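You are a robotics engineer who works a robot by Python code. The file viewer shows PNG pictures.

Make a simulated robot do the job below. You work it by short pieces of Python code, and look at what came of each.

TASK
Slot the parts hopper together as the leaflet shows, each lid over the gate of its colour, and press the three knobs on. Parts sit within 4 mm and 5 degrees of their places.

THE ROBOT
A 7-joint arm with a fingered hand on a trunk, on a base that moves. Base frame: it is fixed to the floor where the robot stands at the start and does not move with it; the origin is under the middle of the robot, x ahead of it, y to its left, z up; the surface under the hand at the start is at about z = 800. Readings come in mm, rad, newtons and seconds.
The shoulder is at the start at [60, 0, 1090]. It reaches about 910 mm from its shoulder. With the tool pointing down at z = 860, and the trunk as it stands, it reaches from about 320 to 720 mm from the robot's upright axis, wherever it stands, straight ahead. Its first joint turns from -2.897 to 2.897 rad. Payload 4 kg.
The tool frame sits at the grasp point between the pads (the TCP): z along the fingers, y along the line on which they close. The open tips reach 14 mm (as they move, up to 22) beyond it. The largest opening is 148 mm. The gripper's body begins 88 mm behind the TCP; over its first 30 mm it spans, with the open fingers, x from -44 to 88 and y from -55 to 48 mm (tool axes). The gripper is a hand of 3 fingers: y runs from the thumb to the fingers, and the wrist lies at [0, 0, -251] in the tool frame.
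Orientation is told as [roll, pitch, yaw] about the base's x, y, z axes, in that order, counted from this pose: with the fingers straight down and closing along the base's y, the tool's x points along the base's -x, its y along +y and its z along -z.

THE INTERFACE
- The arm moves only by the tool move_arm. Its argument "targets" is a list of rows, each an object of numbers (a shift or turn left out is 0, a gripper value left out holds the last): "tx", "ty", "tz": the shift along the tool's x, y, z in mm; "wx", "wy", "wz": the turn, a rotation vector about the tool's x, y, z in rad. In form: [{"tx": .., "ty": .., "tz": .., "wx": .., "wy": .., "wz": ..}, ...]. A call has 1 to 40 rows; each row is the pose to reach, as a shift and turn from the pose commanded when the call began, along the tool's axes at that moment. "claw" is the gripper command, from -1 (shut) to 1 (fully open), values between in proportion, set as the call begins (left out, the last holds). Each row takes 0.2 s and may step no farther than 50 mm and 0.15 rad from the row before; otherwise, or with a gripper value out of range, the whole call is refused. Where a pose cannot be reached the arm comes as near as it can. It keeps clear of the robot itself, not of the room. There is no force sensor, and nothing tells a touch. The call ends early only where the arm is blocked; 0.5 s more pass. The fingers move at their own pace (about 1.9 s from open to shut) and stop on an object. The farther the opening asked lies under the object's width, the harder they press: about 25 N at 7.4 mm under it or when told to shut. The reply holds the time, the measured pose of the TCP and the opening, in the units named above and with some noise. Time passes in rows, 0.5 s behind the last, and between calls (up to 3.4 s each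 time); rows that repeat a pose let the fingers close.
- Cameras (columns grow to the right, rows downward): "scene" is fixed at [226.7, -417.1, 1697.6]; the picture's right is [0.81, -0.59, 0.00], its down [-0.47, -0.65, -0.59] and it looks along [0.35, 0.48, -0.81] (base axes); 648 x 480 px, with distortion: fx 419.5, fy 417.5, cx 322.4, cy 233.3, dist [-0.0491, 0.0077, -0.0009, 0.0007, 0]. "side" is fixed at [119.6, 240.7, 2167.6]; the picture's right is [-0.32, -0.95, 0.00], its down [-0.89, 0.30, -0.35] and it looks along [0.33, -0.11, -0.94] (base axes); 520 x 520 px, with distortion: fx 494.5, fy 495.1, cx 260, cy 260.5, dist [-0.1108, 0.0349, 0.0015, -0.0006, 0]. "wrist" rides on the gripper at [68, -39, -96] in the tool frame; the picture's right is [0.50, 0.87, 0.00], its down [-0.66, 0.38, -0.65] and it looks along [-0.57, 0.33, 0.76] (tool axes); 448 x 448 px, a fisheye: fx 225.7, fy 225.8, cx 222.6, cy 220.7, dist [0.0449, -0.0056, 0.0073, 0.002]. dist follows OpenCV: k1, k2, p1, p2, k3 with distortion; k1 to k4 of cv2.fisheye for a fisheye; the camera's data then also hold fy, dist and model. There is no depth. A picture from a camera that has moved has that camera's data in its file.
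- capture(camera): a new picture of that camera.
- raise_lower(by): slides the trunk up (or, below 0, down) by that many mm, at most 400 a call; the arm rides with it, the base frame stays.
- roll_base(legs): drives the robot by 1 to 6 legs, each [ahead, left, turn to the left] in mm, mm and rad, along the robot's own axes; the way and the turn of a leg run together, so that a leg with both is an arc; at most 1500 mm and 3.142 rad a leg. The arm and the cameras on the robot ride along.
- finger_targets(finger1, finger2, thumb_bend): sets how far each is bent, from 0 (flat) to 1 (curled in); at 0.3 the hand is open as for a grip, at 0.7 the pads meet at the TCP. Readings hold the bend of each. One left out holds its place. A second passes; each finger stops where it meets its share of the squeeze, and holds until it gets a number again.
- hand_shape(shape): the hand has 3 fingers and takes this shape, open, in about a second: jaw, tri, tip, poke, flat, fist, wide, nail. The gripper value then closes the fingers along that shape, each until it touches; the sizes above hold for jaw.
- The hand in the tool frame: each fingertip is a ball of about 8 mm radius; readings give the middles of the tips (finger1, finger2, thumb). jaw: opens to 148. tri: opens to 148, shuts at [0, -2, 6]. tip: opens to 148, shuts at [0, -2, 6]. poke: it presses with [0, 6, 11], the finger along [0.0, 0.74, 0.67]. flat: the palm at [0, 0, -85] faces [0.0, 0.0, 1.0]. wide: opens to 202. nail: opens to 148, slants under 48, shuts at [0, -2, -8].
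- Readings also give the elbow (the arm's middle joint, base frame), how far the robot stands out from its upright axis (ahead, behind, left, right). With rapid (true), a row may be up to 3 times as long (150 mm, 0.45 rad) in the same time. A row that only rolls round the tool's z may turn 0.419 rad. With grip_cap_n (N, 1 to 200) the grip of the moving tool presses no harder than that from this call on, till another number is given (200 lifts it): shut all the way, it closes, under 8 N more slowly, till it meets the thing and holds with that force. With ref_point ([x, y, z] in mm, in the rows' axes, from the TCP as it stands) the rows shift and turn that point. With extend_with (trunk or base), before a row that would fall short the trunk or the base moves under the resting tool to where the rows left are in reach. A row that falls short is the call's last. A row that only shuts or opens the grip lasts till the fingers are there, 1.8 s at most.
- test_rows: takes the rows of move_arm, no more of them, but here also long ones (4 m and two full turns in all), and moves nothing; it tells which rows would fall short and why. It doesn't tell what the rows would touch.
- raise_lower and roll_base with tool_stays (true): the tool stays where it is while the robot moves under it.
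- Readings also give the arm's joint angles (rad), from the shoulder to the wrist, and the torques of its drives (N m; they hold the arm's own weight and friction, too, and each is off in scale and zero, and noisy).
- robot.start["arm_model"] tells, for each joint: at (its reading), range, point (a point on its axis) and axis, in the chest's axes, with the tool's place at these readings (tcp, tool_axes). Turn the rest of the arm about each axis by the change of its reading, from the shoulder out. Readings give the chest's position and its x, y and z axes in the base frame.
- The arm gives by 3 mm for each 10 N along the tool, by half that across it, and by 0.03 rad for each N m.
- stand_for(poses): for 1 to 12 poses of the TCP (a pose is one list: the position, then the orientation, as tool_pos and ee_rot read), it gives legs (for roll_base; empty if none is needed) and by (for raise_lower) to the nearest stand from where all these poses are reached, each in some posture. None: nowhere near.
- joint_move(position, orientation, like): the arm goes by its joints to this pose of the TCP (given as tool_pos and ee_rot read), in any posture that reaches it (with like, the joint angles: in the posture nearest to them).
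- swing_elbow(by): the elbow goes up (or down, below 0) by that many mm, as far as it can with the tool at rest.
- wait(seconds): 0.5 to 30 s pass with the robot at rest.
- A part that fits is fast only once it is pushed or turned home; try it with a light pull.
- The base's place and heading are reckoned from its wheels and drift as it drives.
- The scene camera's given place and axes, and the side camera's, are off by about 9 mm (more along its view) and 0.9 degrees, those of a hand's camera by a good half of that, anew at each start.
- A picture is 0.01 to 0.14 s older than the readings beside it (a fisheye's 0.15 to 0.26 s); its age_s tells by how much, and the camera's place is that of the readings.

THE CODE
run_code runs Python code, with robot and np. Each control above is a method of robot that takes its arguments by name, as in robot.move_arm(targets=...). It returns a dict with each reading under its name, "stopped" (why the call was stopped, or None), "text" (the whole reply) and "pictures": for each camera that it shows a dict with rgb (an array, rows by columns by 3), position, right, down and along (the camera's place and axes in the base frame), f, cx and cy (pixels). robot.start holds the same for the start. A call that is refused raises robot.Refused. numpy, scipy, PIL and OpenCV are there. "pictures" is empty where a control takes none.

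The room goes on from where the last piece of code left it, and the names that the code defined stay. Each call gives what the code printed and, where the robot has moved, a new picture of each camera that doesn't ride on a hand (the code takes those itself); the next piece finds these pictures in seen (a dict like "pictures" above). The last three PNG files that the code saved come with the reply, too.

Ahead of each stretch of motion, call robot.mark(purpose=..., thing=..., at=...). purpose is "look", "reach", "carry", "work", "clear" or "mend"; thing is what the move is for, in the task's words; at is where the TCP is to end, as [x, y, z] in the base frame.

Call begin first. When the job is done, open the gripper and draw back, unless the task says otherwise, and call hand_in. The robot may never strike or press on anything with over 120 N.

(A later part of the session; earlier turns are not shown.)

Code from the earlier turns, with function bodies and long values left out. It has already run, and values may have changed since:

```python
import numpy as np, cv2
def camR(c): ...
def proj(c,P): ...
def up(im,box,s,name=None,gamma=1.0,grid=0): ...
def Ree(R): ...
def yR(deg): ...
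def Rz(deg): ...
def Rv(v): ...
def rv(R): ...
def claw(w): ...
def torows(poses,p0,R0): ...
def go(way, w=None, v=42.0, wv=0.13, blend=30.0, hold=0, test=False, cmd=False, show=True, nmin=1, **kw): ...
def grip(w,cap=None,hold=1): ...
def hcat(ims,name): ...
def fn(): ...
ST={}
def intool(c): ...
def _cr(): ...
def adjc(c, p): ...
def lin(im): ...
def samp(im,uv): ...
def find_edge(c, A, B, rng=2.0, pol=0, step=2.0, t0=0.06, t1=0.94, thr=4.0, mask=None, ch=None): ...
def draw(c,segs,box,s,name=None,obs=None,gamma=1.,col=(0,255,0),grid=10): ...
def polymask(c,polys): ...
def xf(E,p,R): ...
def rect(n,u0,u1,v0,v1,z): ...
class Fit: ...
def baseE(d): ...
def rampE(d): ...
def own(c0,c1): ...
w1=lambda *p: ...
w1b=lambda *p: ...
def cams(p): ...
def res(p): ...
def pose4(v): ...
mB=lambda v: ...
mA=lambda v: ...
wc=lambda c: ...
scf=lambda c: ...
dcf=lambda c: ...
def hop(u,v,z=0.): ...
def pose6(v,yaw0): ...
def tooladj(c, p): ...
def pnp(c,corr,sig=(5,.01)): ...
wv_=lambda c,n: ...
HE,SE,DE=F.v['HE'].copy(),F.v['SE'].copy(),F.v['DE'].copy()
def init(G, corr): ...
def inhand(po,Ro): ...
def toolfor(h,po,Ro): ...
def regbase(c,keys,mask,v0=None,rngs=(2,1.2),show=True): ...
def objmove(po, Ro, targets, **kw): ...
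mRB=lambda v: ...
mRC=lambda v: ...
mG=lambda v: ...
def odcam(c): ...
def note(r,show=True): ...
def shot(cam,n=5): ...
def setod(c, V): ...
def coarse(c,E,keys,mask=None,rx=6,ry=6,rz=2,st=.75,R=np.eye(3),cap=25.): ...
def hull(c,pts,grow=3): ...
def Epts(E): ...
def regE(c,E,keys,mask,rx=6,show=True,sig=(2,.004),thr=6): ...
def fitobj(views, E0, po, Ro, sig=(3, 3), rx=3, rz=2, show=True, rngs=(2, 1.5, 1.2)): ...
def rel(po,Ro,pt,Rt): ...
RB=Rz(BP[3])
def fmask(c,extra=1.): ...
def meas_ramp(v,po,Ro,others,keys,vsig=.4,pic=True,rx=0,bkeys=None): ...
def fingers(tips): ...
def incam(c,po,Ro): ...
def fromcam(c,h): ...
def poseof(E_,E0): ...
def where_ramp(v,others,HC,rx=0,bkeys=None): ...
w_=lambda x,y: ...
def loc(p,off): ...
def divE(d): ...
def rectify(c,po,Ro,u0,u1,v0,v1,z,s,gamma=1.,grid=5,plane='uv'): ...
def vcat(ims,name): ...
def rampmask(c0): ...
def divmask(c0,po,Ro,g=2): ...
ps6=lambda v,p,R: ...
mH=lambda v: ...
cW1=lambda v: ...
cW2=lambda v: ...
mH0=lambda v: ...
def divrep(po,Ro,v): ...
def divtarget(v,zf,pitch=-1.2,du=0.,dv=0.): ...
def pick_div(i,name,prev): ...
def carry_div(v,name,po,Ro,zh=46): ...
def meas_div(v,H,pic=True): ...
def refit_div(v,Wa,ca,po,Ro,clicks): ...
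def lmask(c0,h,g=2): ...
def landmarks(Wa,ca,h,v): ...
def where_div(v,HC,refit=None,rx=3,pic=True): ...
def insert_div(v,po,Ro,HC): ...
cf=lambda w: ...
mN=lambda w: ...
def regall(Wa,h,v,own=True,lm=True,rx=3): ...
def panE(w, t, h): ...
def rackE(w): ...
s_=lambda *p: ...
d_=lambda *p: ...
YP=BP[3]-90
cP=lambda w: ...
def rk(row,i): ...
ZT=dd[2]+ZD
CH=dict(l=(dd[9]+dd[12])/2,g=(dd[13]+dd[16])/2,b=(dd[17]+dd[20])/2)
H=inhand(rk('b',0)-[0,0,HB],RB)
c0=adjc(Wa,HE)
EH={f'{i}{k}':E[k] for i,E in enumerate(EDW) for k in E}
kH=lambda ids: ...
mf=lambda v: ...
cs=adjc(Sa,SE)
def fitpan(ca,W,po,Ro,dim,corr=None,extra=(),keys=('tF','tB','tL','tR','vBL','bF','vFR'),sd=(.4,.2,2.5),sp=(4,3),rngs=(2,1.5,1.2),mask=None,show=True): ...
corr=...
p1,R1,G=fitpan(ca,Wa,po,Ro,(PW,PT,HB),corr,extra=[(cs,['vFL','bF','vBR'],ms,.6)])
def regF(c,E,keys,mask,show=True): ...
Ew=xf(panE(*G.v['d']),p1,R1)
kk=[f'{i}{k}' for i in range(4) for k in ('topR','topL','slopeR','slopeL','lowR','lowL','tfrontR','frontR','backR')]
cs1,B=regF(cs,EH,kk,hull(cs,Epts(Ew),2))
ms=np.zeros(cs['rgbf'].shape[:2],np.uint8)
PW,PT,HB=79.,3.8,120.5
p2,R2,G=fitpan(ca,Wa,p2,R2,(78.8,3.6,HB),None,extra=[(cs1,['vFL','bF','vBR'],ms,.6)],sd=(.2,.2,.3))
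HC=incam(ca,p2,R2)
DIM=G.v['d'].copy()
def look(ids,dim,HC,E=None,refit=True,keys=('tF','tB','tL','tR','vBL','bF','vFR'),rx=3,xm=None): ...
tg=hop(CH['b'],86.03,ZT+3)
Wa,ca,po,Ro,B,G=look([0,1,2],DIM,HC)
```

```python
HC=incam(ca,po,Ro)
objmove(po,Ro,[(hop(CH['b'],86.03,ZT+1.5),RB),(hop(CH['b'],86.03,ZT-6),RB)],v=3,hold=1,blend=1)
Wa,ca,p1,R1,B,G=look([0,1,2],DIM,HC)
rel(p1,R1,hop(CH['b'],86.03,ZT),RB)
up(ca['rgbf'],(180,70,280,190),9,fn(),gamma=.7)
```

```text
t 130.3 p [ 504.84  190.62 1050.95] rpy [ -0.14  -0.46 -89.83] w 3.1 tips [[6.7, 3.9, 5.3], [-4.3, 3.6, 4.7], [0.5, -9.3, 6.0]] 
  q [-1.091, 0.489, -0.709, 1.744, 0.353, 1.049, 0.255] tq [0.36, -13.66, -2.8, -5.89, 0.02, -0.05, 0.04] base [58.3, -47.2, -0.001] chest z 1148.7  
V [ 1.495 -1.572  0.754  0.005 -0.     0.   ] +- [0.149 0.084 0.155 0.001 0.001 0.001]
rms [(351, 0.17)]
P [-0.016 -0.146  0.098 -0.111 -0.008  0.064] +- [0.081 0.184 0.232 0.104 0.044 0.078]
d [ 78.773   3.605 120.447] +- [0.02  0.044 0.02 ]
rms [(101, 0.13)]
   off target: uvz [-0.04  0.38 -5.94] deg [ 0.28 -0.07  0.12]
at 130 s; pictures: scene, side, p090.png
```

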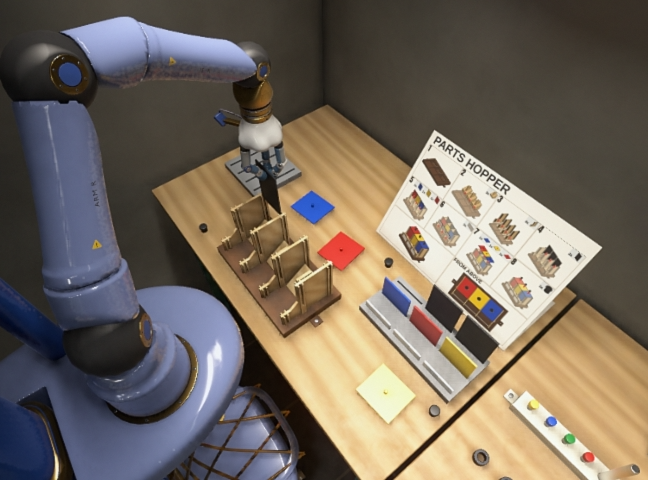

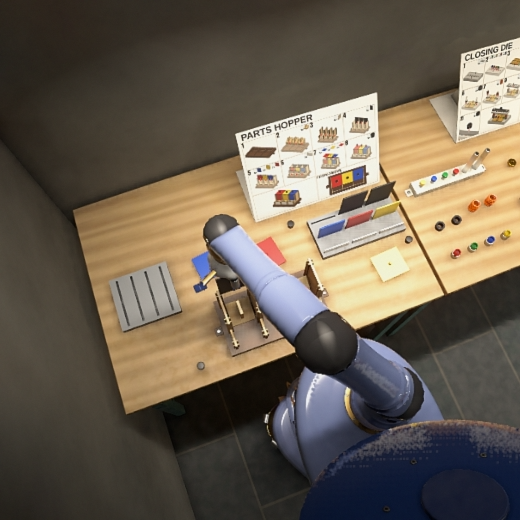

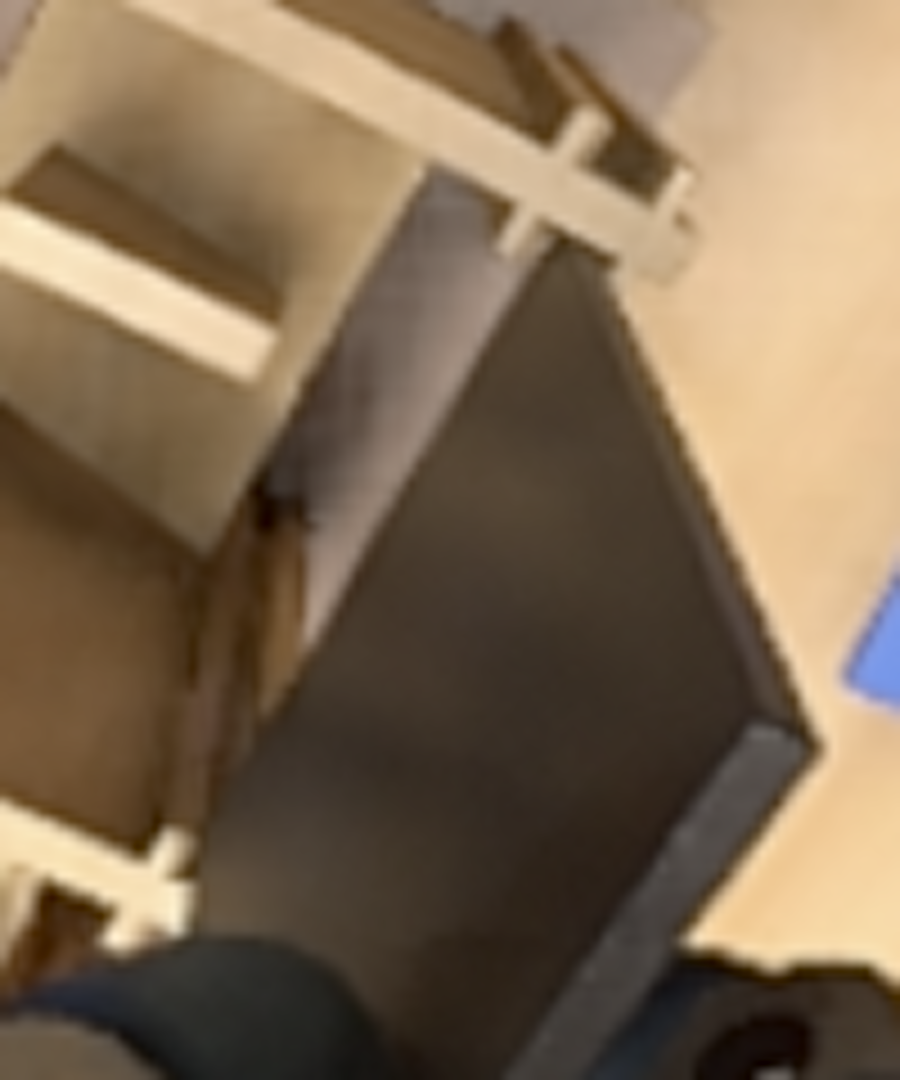

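```python
robot.mark(purpose='work',thing='first back panel',at=[float(x) for x in hop(CH['b'],86.03,HB-14)])
po,Ro=p1,R1; HC=incam(ca,po,Ro)
objmove(po,Ro,[(hop(CH['b'],86.03,4),RB)],v=18,hold=1)
Wa,ca,p1,R1,B,G=look([0,1],DIM,HC,refit=False)
rel(p1,R1,hop(CH['b'],86.03,0),RB)
draw(ca,[EH[k] for k in kH([0,1])]+list(xf(panE(*DIM),p1,R1).values()),(60,20,340,300),4,fn(),gamma=.7)
```

```text
t 132.4 p [505.16 189.62 937.79] rpy [ -0.43  -0.82 -89.66] w 3.1 tips [[6.7, 3.9, 5.3], [-4.3, 3.6, 4.7], [0.5, -9.3, 6.0]] 
  q [-1.009, 0.677, -0.602, 1.833, 0.501, 0.803, 0.145] tq [0.24, -16.29, -3.26, -4.7, 0.05, -0.02, -0.01] base [58.3, -47.2, -0.001] chest z 1148.7  
V [ 1.159 -0.469  2.785  0.004  0.003 -0.003] +- [0.033 0.04  0.058 0.    0.001 0.001]
rms [(284, 0.3)]
   off target: uvz [-0.94 -0.29  5.1 ] deg [-0.14  0.41  0.08]
at 132 s; pictures: scene, side, p091.png
```

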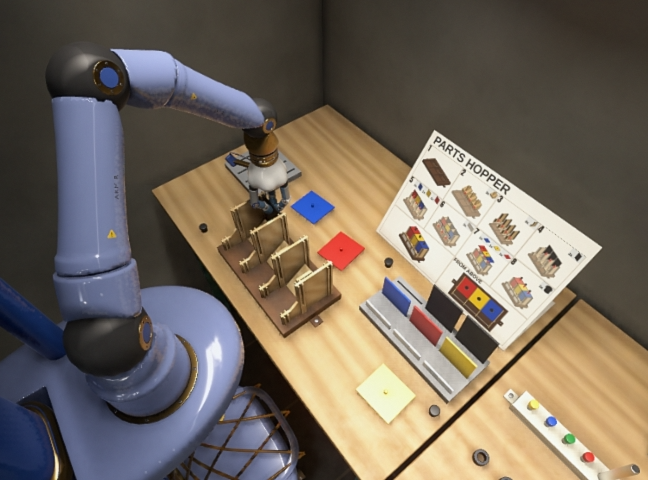

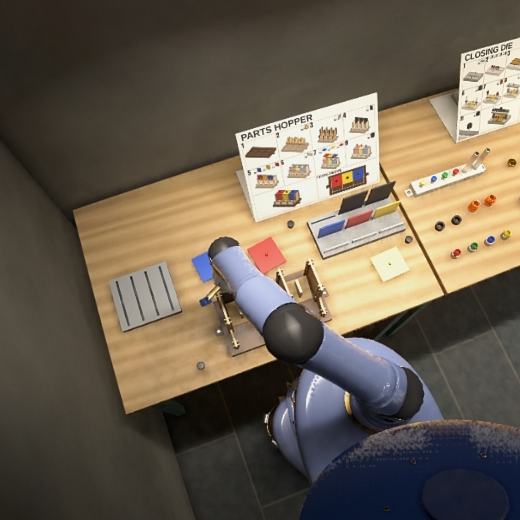

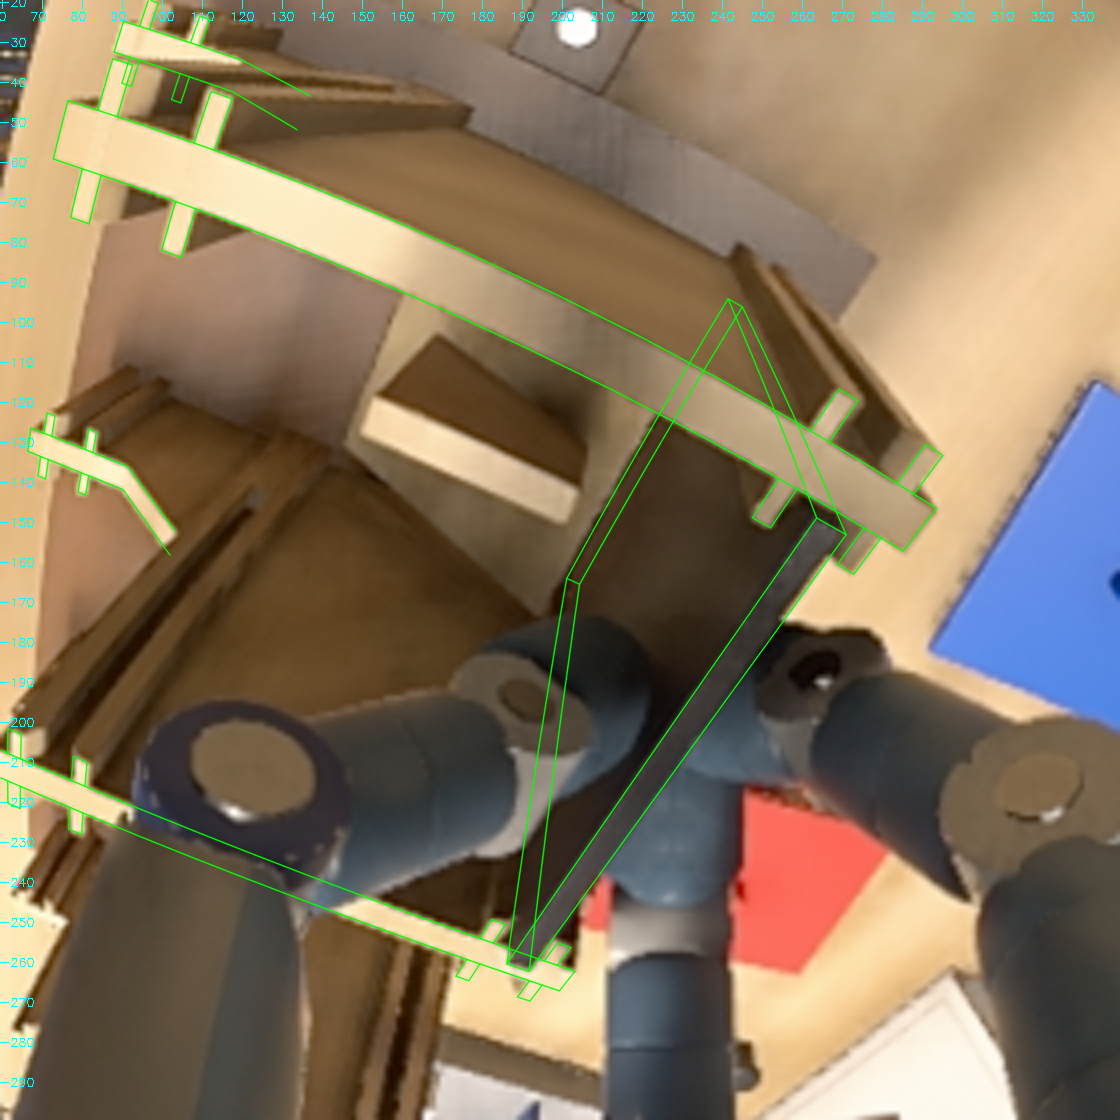

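```python
po,Ro=p1,R1
go([(ST['p']+[0,0,-8.],ST['R'])],v=4,hold=1)
Wa,ca,p1,R1,B,G=look([0,1],DIM,HC,keys=('tF','tB','tL','tR'))
rel(p1,R1,hop(CH['b'],86.03,0),RB); print('rigid',fromcam(ca,HC)[0]-p1)
draw(ca,[EH[k] for k in kH([0,1])]+list(xf(panE(*DIM),p1,R1).values()),(160,110,310,290),7,fn(),gamma=.7)
```

```text
t 133.5 p [505.68 190.75 935.83] rpy [ -0.25  -0.75 -89.8 ] w 3.5 tips [[5.6, 4.2, 5.1], [-4.3, 3.6, 4.7], [0.5, -9.3, 6.0]] 
  q [-1.002, 0.686, -0.593, 1.831, 0.508, 0.794, 0.141] tq [0.24, -9.68, -1.6, -2.03, -0.03, 0.03, 0.01] base [58.3, -47.1, -0.001] chest z 1150.5  
V [ 1.148 -2.758 -1.177  0.016  0.006 -0.001] +- [0.029 0.036 0.05  0.    0.001 0.   ]
rms [(285, 0.25)]
P [ 0.069 -0.234  0.249  0.028  0.064  0.074] +- [0.904 0.903 0.893 0.405 0.444 0.181]
d [ 78.773   3.595 120.447] +- [0.02  0.045 0.02 ]
rms [(31, 0.27)]
   off target: uvz [-0.35 -0.33 -0.58] deg [0.62 0.45 0.12]
rigid [-0.08  0.23 -0.25]
at 134 s; pictures: scene, side, p092.png
```

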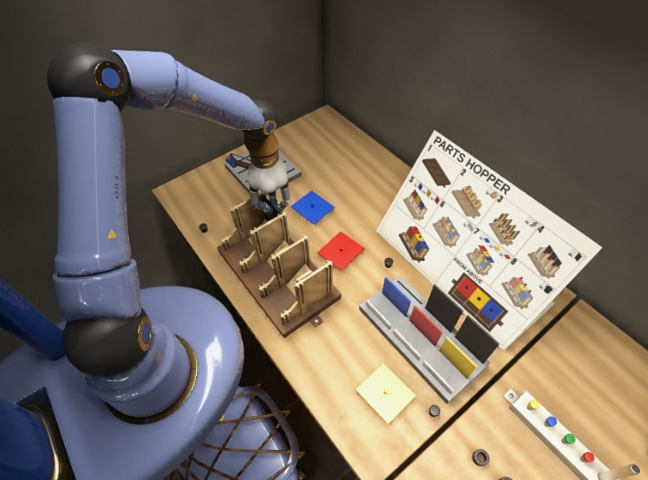

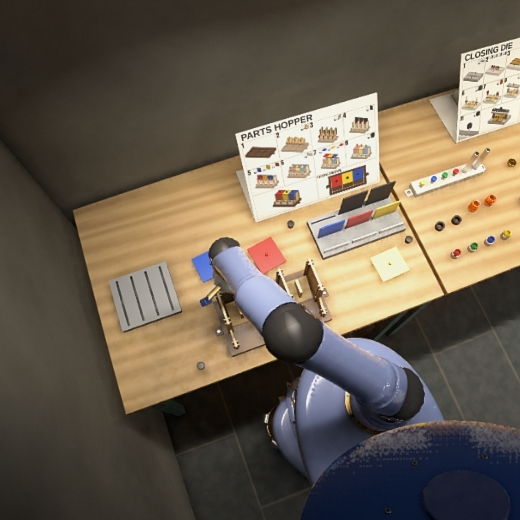

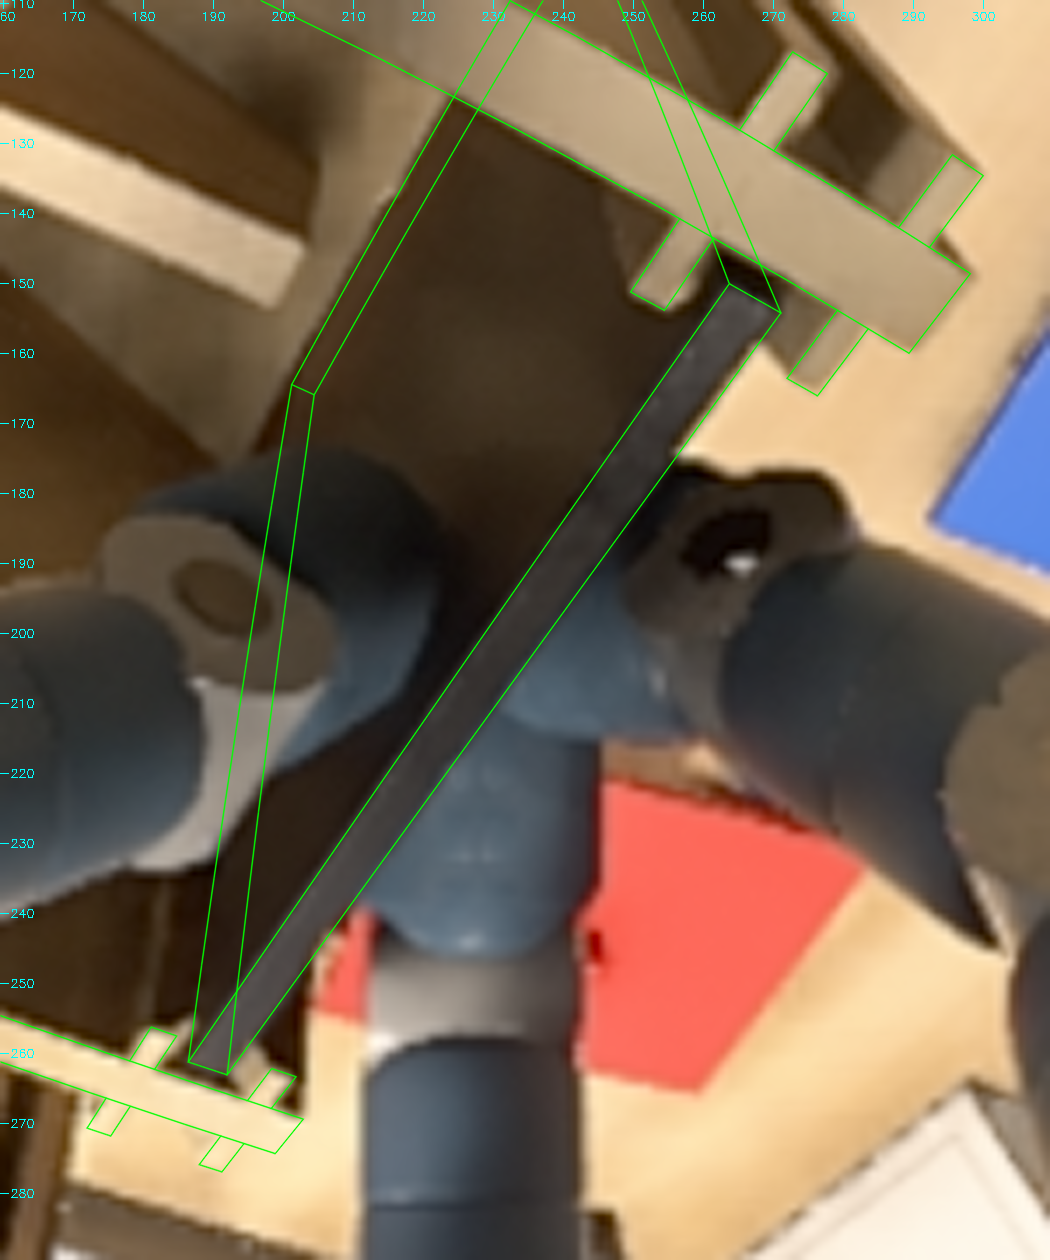

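```python
HB=120.; print('H',H[0],np.degrees(rv(H[1])),'now',inhand(p1,R1)[0]); print(rk('b',1),rk('b',2),YP)
robot.mark(purpose='clear',thing='first back panel',at=[float(x) for x in ST['p']+[0,0,50]])
grip(26)
t=rk('b',1)+RB@[3.5,0,0]
robot.mark(purpose='reach',thing='second back panel',at=[float(x) for x in t+[0,0,-10]])
p=ST['p'].copy()
go([(p+[0,0,62],ST['R']),(t+[-25,70,65],yR(YP)),(t+[0,0,28],yR(YP))],w=28,v=42,blend=30,hold=2)
Wa=shot('wrist'); c0=adjc(Wa,HE)
segs=[]
for row,h in(('b',120),('g',87),('l',36)):
    for i in range(3):
        if (row,i)==('b',0): continue
        segs+=list(xf(panE(PW,PT,h),rk(row,i)-[0,0,h],RB).values())
draw(c0,segs,(60,40,330,320),5,fn(),gamma=.8)
```

```text
H [  1.83  -1.56 112.49] [-127.34 -127.03    0.54] now [ -0.03  -1.75 108.23]
[ 665.64 -227.01  926.91] [ 668.17 -317.11  926.91] -88.39002469799773
t 134.9 p [504.94 189.87 930.34] rpy [ -0.31  -0.88 -89.75] w 28.0 tips [[18.6, 10.3, 5.2], [-18.4, 11.1, 5.6], [-0.4, -20.9, 6.1]] 
  q [-1.0, 0.693, -0.59, 1.834, 0.511, 0.785, 0.138] tq [0.43, -15.64, -3.23, -4.46, -0.07, 0.11, 0.03] base [58.3, -47.2, -0.001] chest z 1149.7  
t 138.6 p [ 667.09 -226.61  953.94] rpy [ -0.07  -0.16 -88.65] w 29.6 tips [[19.2, 10.8, 5.4], [-18.8, 10.9, 4.8], [-0.8, -22.1, 5.9]] 
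  q [0.0, 0.953, -0.585, 1.218, 0.52, 1.117, -0.635] tq [0.23, -20.01, -3.36, -5.57, 0.01, 0.0, -0.02] base [58.3, -47.2, -0.001] chest z 1148.2
at 139 s; pictures: scene, side, p093.png
```

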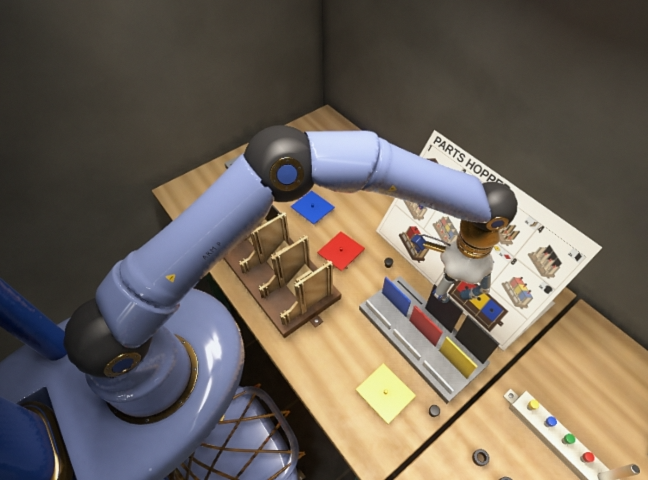

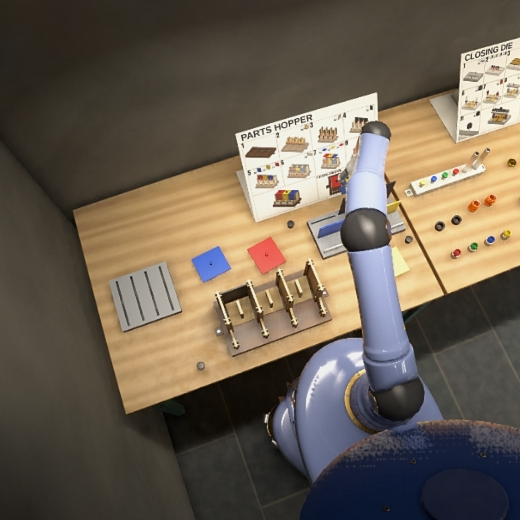

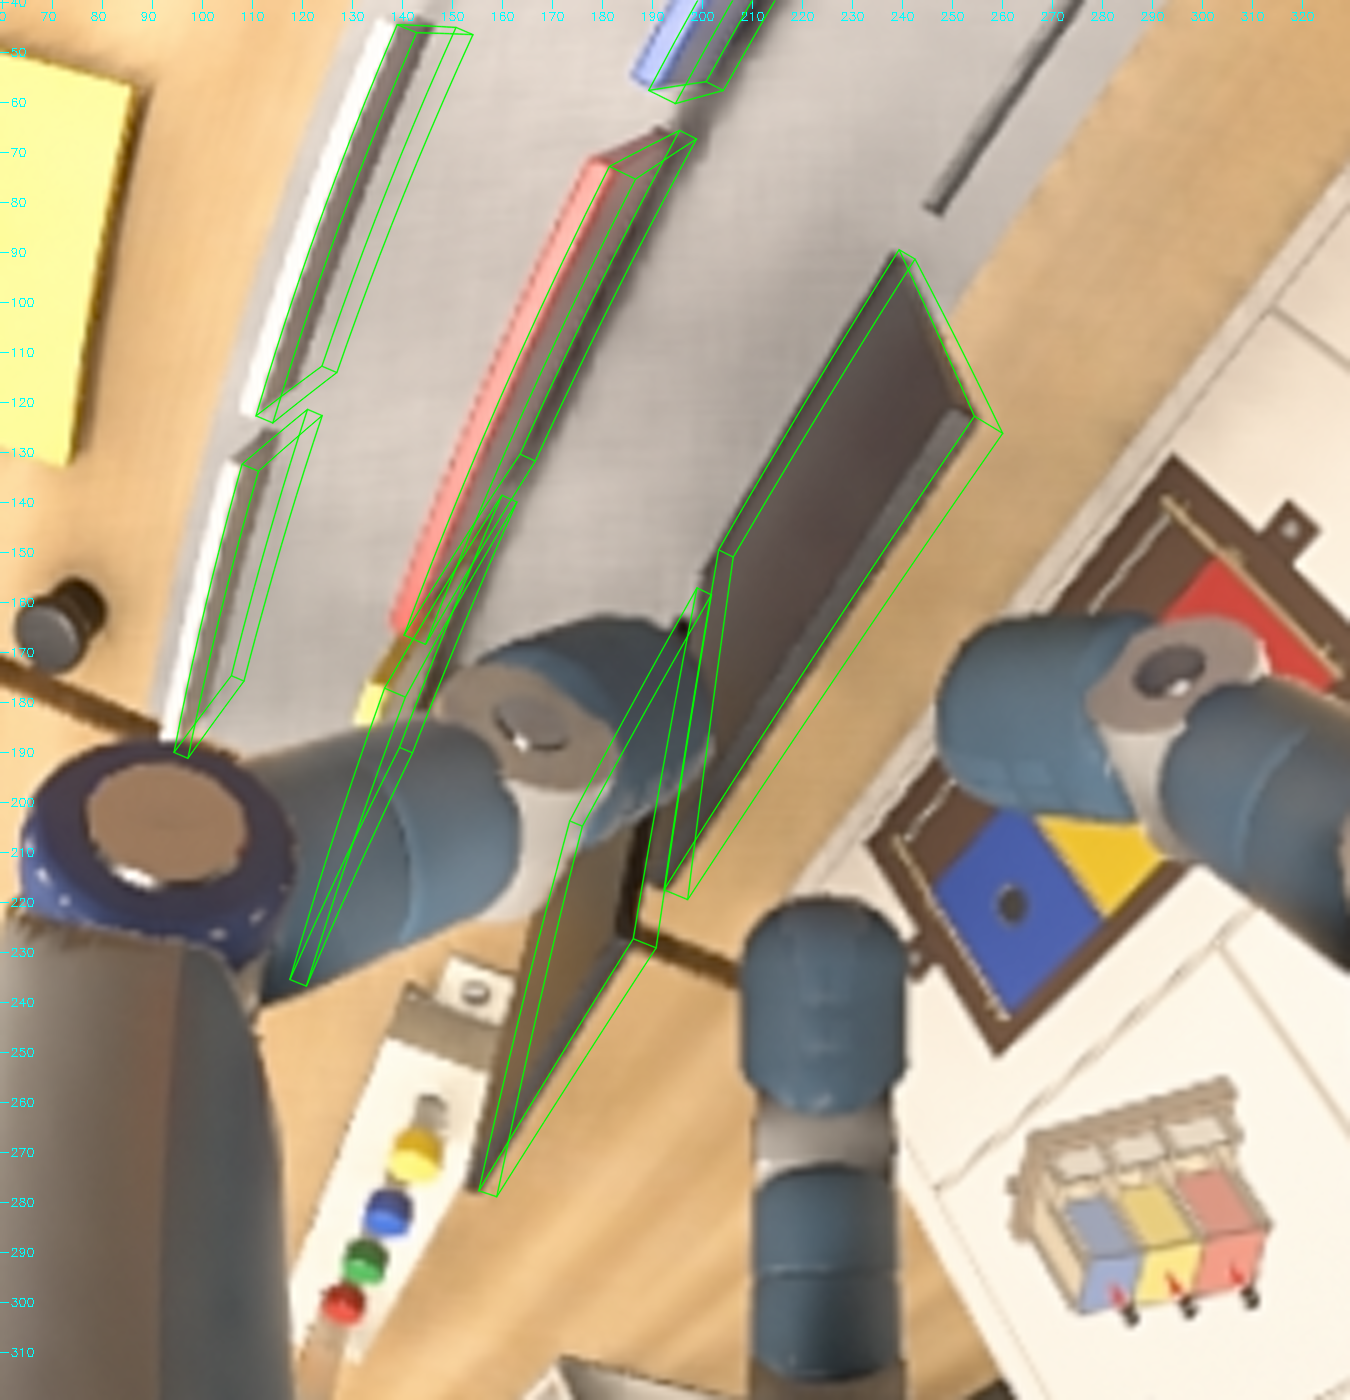

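```python
def findpan(W,row,i,h,keys=('tF','tB','tL','tR','vBL'),pic=True):
    c0=adjc(W,HE); p=rk(row,i)-[0,0,h]; E=panE(78.8,3.7,h); m=fmask(W)
    Ew=xf(E,p,RB); d=coarse(c0,Ew,[k for k in keys],m,6,5,0,.5,RB)
    G=Fit(); G.add('P',np.r_[RB.T@d,0,0,0],[3,3,1,.3,1,.7])
    top=p+[0,0,h]; Et=xf(E,np.array([0,0,-h]),np.eye(3))
    mf=lambda v:xf(Et,*ps6(v['P'],top,RB)); G.see(lambda v:c0,mf,list(keys),mask=m,thr=2.5); G.solve((2,1.5,1.2))
    if pic:
        q=proj(c0,Epts({k:mf(G.v)[k] for k in keys})); bx=(int(q[:,0].min()-15),int(q[:,1].min()-15),int(q[:,0].max()+15),int(q[:,1].max()+15)); G.pic([0],bx,7,fn(),gamma=.7)
    return ps6(G.v['P'],top,RB)
pt,Rt=findpan(Wa,'b',1,120); print(pt,ST['p'],ST['cp'])
```

```text
P [-2.878 -0.279  0.182  0.006 -0.21  -0.259] +- [0.133 0.201 0.472 0.265 0.428 0.116]
rms [(93, 0.15)]
[ 662.77 -227.37  927.09] [ 667.09 -226.61  953.94] [ 669.14 -226.91  954.91]
at 139 s; pictures: p094.png
```

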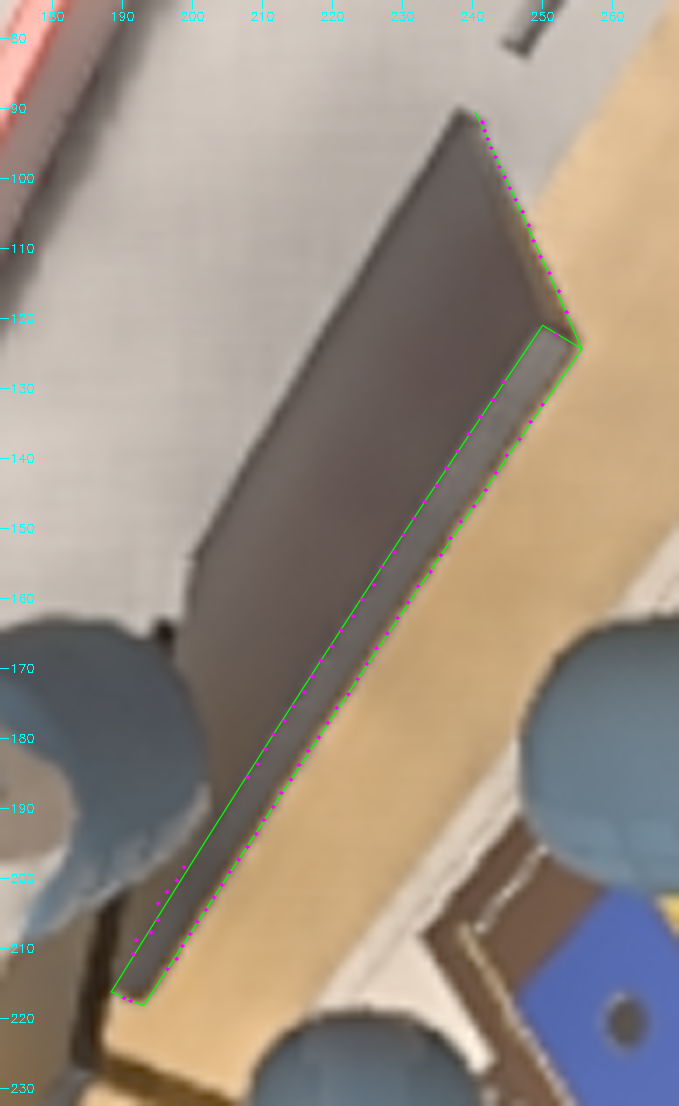

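```python
c0=adjc(Wa,HE); p,R=fromcam(c0,HC); tp,tR=Wa['tp'],Wa['tR']
print('held top in tool',tR.T@(p+R@[0,0,120.4]-tp),'rot',np.degrees(rv(R@Rt.T)),'target in tool',tR.T@(pt-tp), tp)
```

```text
held top in tool [  0.35  -2.74 -13.08] rot [0.26 0.09 1.54] target in tool [-0.58 -4.3  26.86] [ 667.09 -226.61  953.94]
at 139 s; pictures: none, as the robot has not moved
```

```python
HT=(tR.T@(p-tp),tR.T@R)   # back panel (bottom middle) in the tool frame
def pickpan(pt,Rt,depth=10.,w=None):
    Rg=Rt@HT[1].T; Rg=yR(np.degrees(Ree(Rg))[2]); g=pt+RB@[2.7,0,0]-[0,0,depth]
    go([(g+[0,0,18],Rg),(g,Rg)],v=14,blend=8,hold=0)
    grip(0); return g,Rg
g,Rg=pickpan(pt,RB)
tg=hop(CH['b'],0,ZT+9); pT,RT=toolfor(HT,tg,RB); pT=pT+[-1,1,-1.5]
robot.mark(purpose='carry',thing='second back panel',at=[float(x) for x in pT])
go([(g+[0,0,30],Rg)],v=12,cmd=True,show=False) if False else None
go([(g+[0,0,120],Rg),(pT+[25,-50,22],RT),(pT,RT)],v=36,blend=45,hold=2)
Wa,ca,po,Ro,B,G=look([0,1,2,3],DIM,HC,refit=False)
rel(po,Ro,hop(CH['b'],0,ZT),RB)
draw(ca,[EH[k] for k in kH([0,1,2,3])]+list(xf(panE(*DIM),po,Ro).values()),(100,0,320,290),5,fn(),gamma=.8)
```

```text
t 140.3 p [ 665.51 -227.2   918.29] rpy [  0.19   0.21 -89.68] w 29.6 tips [[19.2, 10.8, 5.4], [-18.8, 10.9, 4.8], [-0.8, -22.1, 5.9]] 
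  q [0.0, 1.011, -0.586, 1.241, 0.574, 1.052, -0.654] tq [0.51, -20.56, -3.08, -5.7, -0.21, 0.1, 0.05] base [58.3, -47.2, -0.001] chest z 1148.1  
t 141.8 p [ 665.61 -227.07  918.51] rpy [  0.22   0.2  -89.62] w 5.1 tips [[10.4, 6.5, 6.8], [-6.8, 6.0, 7.1], [-0.2, -13.3, 6.5]] 
  q [-0.002, 1.011, -0.588, 1.241, 0.576, 1.052, -0.654] tq [0.16, -20.22, -3.72, -5.37, 0.04, 0.15, 0.02] base [58.3, -47.2, -0.001] chest z 1148.2  
t 145.7 p [ 510.15  104.94 1063.35] rpy [ -0.31  -0.38 -90.27] w 6.4 tips [[6.0, 3.1, 3.7], [-3.5, 2.2, 4.3], [-0.3, -10.4, 5.0]] 
  q [-0.939, 0.365, -0.696, 1.85, 0.262, 1.03, 0.14] tq [-0.11, -12.37, -2.2, -6.26, 0.04, 0.09, 0.02] base [58.3, -47.2, -0.001] chest z 1149.2  
V [ 2.386 -1.838  1.114 -0.     0.001  0.   ] +- [0.154 0.098 0.162 0.001 0.001 0.001]
rms [(386, 0.21)]
   off target: uvz [ 3.24 -0.09  6.83] deg [ 0.04  0.2  -0.33]
at 146 s; pictures: scene, side, p095.png
```

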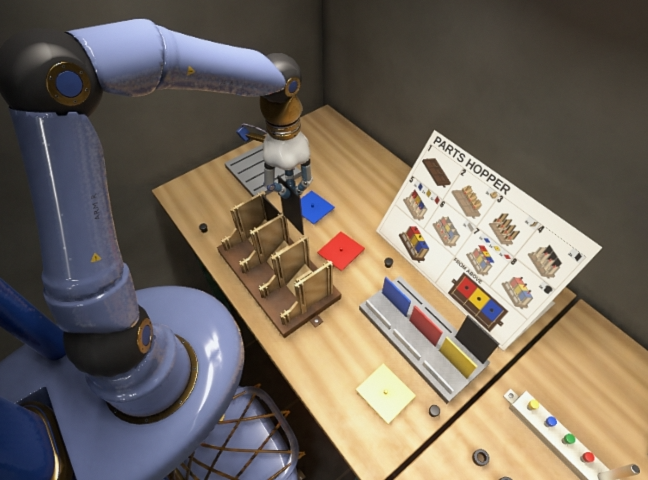

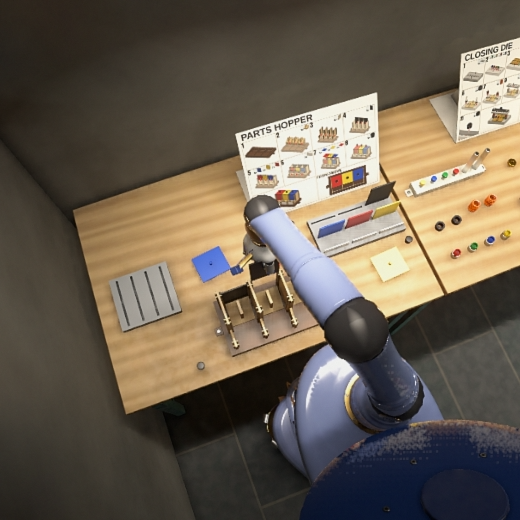

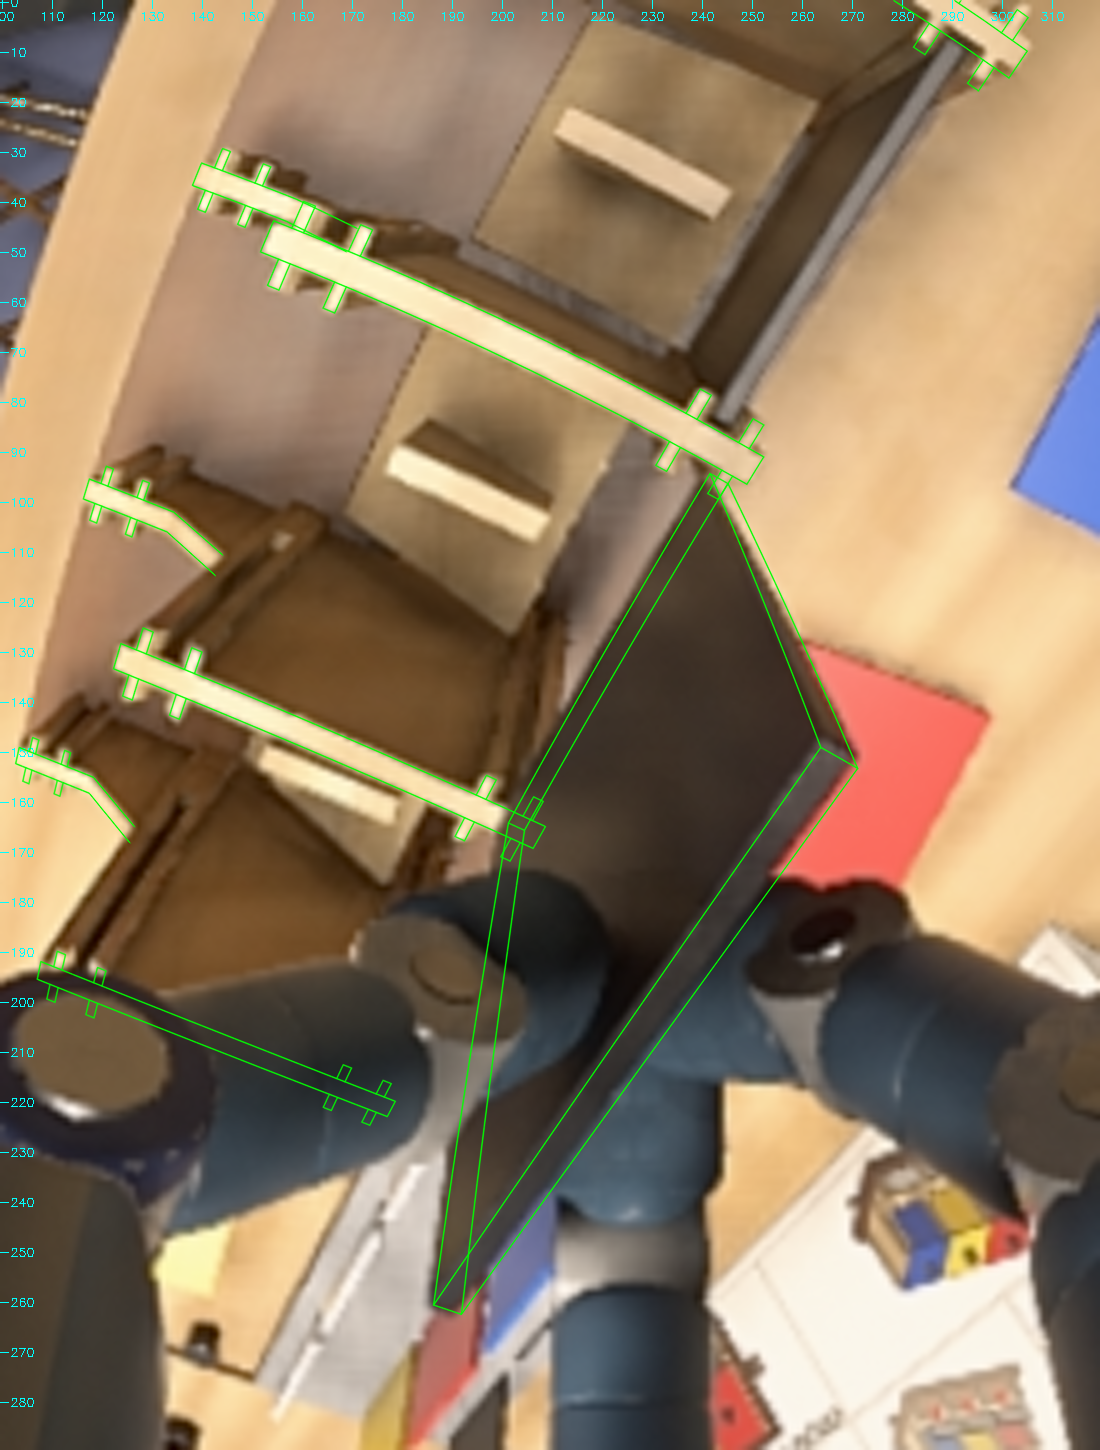

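```python
DIM=np.array([78.7,3.6,120.2])
p1,R1,G=fitpan(ca,Wa,po,Ro,DIM,sd=(.02,.05,.02),sp=(2,1.5),rngs=(3,2,1.5,1.2))
rel(p1,R1,hop(CH['b'],0,ZT),RB); G.pic([0],(170,80,290,275),7,fn(),gamma=.7)
```

```text
P [-1.484 -1.779  0.618 -1.204  0.39  -0.603] +- [0.08  0.172 0.234 0.101 0.044 0.081]
d [ 78.7     3.605 120.2  ] +- [0.02  0.044 0.02 ]
rms [(95, 0.15)]
   off target: uvz [ 1.75 -1.86  7.45] deg [-1.16  0.6  -0.93]
at 146 s; pictures: p096.png
```

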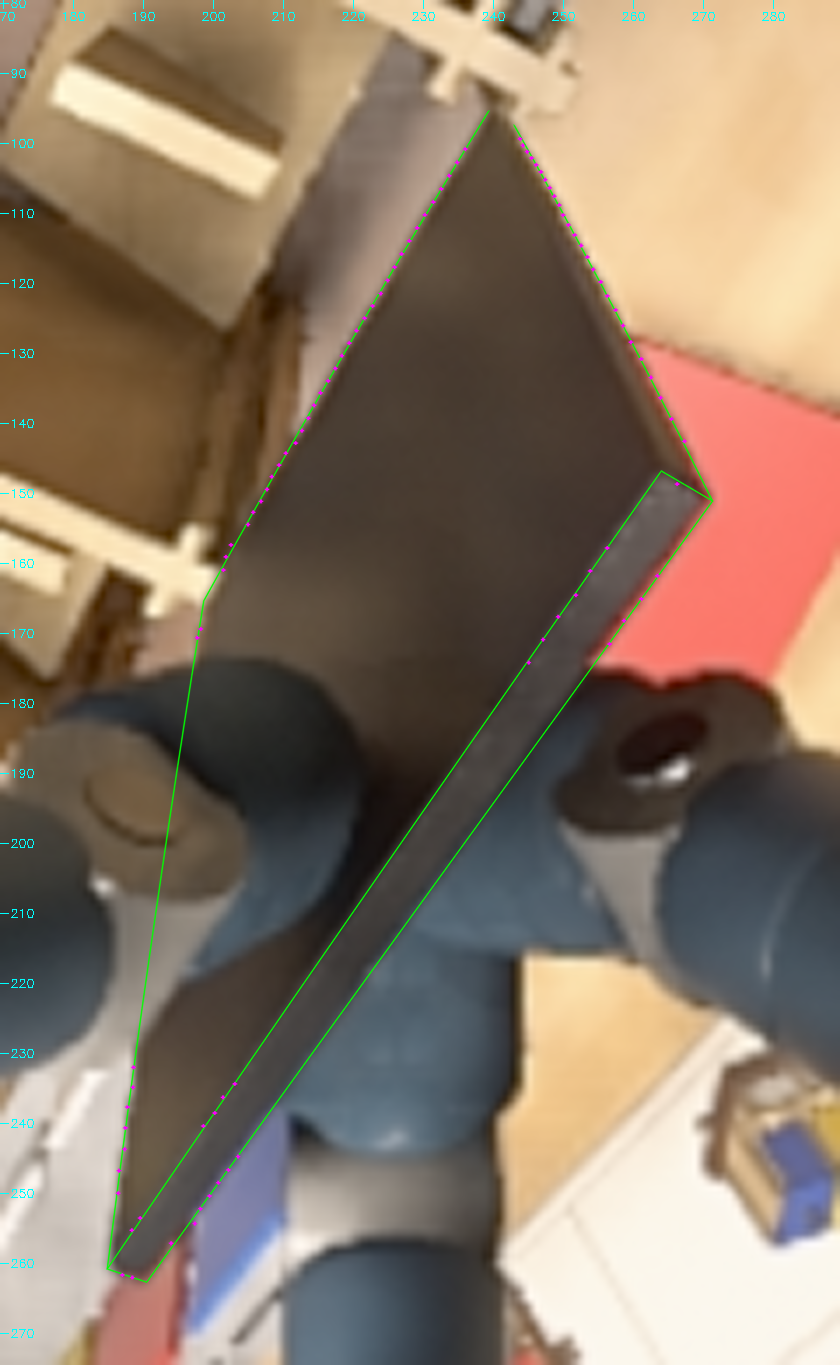

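```python
def offs(p,R,t): return RB.T@(p-t),np.degrees(RB.T@rv(R@RB.T))
def enter(row,v,ztop,ids,dim,po,Ro,ca,tolv=.45,tolu=1.,depth=6,keys=('tF','tB','tL','tR','vBL','bF','vFR'),xm=None):
    global HC,Wa
    HC=incam(ca,po,Ro); t=hop(CH[row],v,ztop)
    objmove(po,Ro,[(t+[0,0,2.5],RB)],v=6,hold=2)
    Wa,ca,po,Ro,B,G=look(ids,dim,HC,keys=keys,xm=xm); rel(po,Ro,t,RB); d,a=offs(po,Ro,t)
    if abs(d[1])>tolv+.4 or abs(d[0])>tolu+.5 or np.abs(a).max()>.7 or d[2]<1: print('not entered'); return ca,po,Ro,False
    HC=incam(ca,po,Ro)
    objmove(po,Ro,[(t+[0,0,1.5],RB),(t-[0,0,depth],RB)],v=3,hold=1,blend=1)
    Wa,ca,po,Ro,B,G=look(ids,dim,HC,keys=keys,xm=xm); rel(po,Ro,t,RB); return ca,po,Ro,True
ca,po,Ro,ok=enter('b',0,ZT,[0,1,2,3],DIM,p1,R1,ca)
draw(ca,[EH[k] for k in kH([0,1,2,3])]+list(xf(panE(*DIM),po,Ro).values()),(180,70,280,190),9,fn(),gamma=.8)
```

```text
t 146.5 p [ 506.58  102.27 1059.53] rpy [ -0.13   0.58 -89.22] w 6.4 tips [[6.0, 3.1, 3.7], [-3.5, 2.2, 4.3], [-0.3, -10.4, 5.0]] 
  q [-0.929, 0.354, -0.688, 1.876, 0.278, 1.004, 0.106] tq [0.52, -11.26, -1.74, -5.88, 0.12, -0.01, -0.04] base [58.3, -47.1, -0.001] chest z 1149.2  
V [ 3.15   0.949  1.104  0.003  0.002 -0.   ] +- [0.157 0.095 0.156 0.001 0.001 0.001]
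rms [(364, 0.19)]
P [-0.02   0.036  0.004  0.009 -0.011  0.   ] +- [0.081 0.166 0.229 0.1   0.044 0.076]
d [ 78.7     3.602 120.2  ] +- [0.02  0.043 0.02 ]
rms [(102, 0.15)]
   off target: uvz [-0.74  0.44  3.62] deg [-0.    0.41  0.1 ]
t 148.1 p [ 508.02  104.9  1050.47] rpy [  0.51   0.83 -89.23] w 6.4 tips [[6.0, 3.1, 3.7], [-3.5, 2.2, 4.3], [-0.3, -10.4, 5.0]] 
  q [-0.925, 0.36, -0.681, 1.904, 0.284, 0.96, 0.099] tq [-0.05, -11.61, -2.04, -5.99, 0.04, -0.03, 0.03] base [58.3, -47.2, -0.001] chest z 1149.2  
V [ 1.205 -2.12   0.482 -0.001  0.    -0.001] +- [0.142 0.085 0.146 0.001 0.001 0.001]
rms [(361, 0.16)]
P [ 0.012 -0.026  0.008 -0.013 -0.006 -0.004] +- [0.081 0.182 0.231 0.107 0.044 0.077]
d [ 78.7     3.615 120.2  ] +- [0.02  0.043 0.02 ]
rms [(98, 0.14)]
   off target: uvz [ 0.14  0.05 -6.1 ] deg [ 0.01 -0.34  0.04]
at 148 s; pictures: scene, side, p097.png
```

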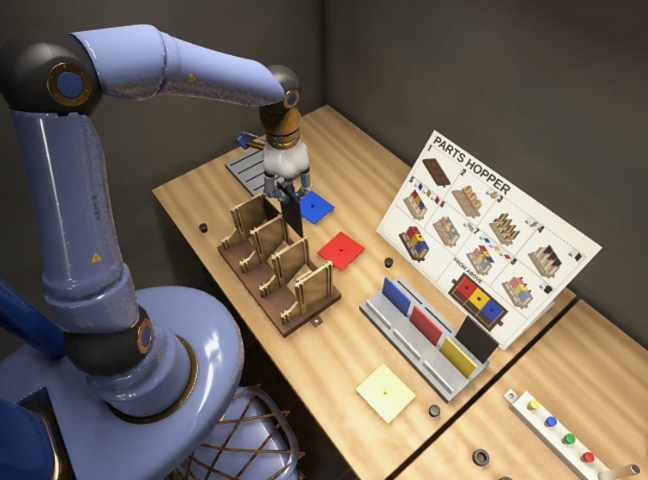

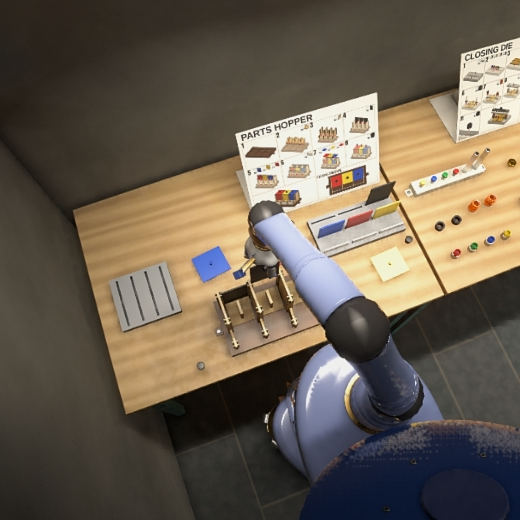

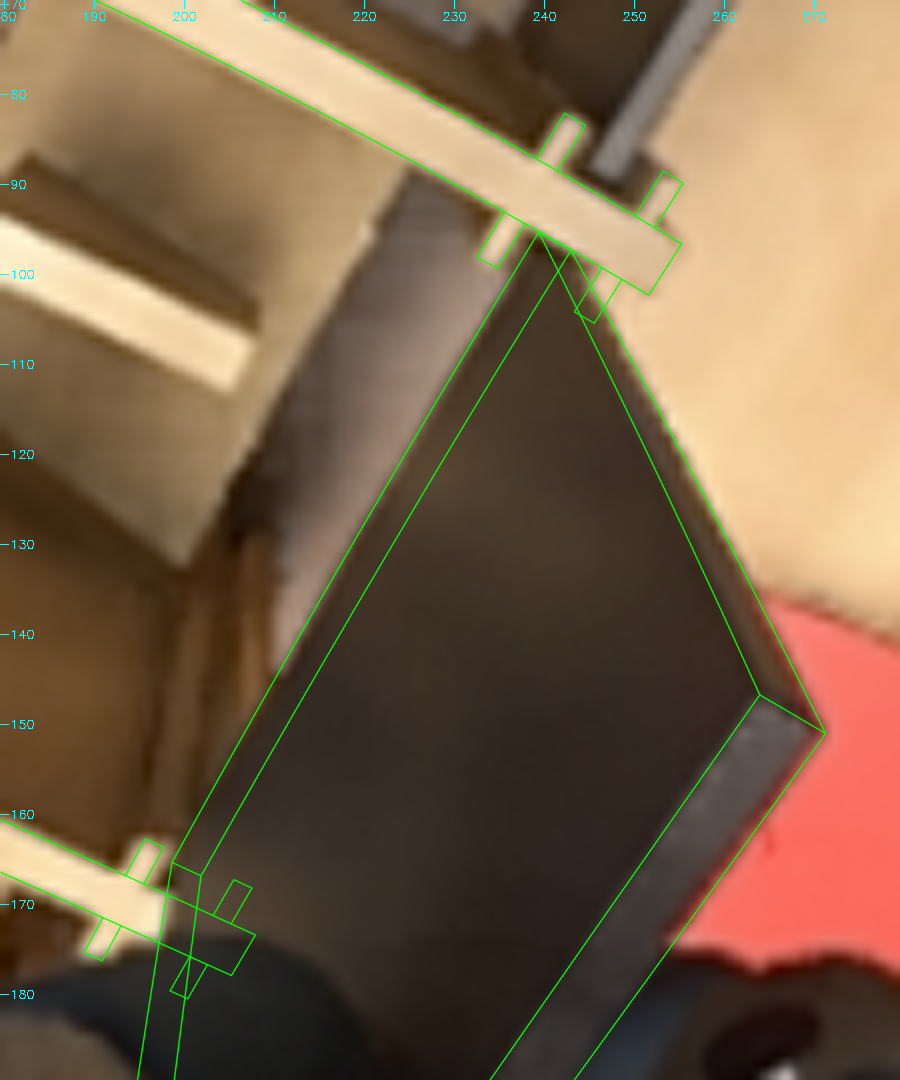

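```python
robot.mark(purpose='work',thing='second back panel',at=[float(x) for x in hop(CH['b'],0,HB-14)])
HC=incam(ca,po,Ro)
objmove(po,Ro,[(hop(CH['b'],0,-3.5),RB)],v=15,hold=1)
Wa,ca,p1,R1,B,G=look([1,2],DIM,HC,keys=('tF','tB','tL','tR'))
rel(p1,R1,hop(CH['b'],0,0),RB); print('rigid',fromcam(ca,HC)[0]-p1)
draw(ca,[EH[k] for k in kH([1,2])]+list(xf(panE(*DIM),p1,R1).values()),(160,110,310,290),7,fn(),gamma=.7)
```

```text
t 150.5 p [508.94 103.37 935.49] rpy [  0.4    0.67 -89.16] w 6.7 tips [[5.6, 4.1, 4.1], [-3.5, 2.2, 4.3], [0.2, -10.2, 4.0]] 
  q [-0.805, 0.578, -0.552, 1.998, 0.485, 0.682, -0.07] tq [0.72, -9.95, -1.38, -2.59, 0.14, 0.03, -0.03] base [58.3, -47.2, -0.001] chest z 1149.1  
V [ 0.628 -1.373 -0.344  0.005  0.    -0.001] +- [0.025 0.032 0.045 0.    0.001 0.   ]
rms [(308, 0.17)]
P [ 0.109 -0.063  0.373  0.011  0.054 -0.282] +- [0.904 0.899 0.886 0.407 0.444 0.185]
d [ 78.7     3.618 120.2  ] +- [0.02  0.044 0.02 ]
rms [(30, 0.19)]
   off target: uvz [ 0.39 -0.51  0.6 ] deg [ 0.19 -0.19 -0.16]
rigid [-0.11  0.06 -0.37]
at 151 s; pictures: scene, side, p098.png
```

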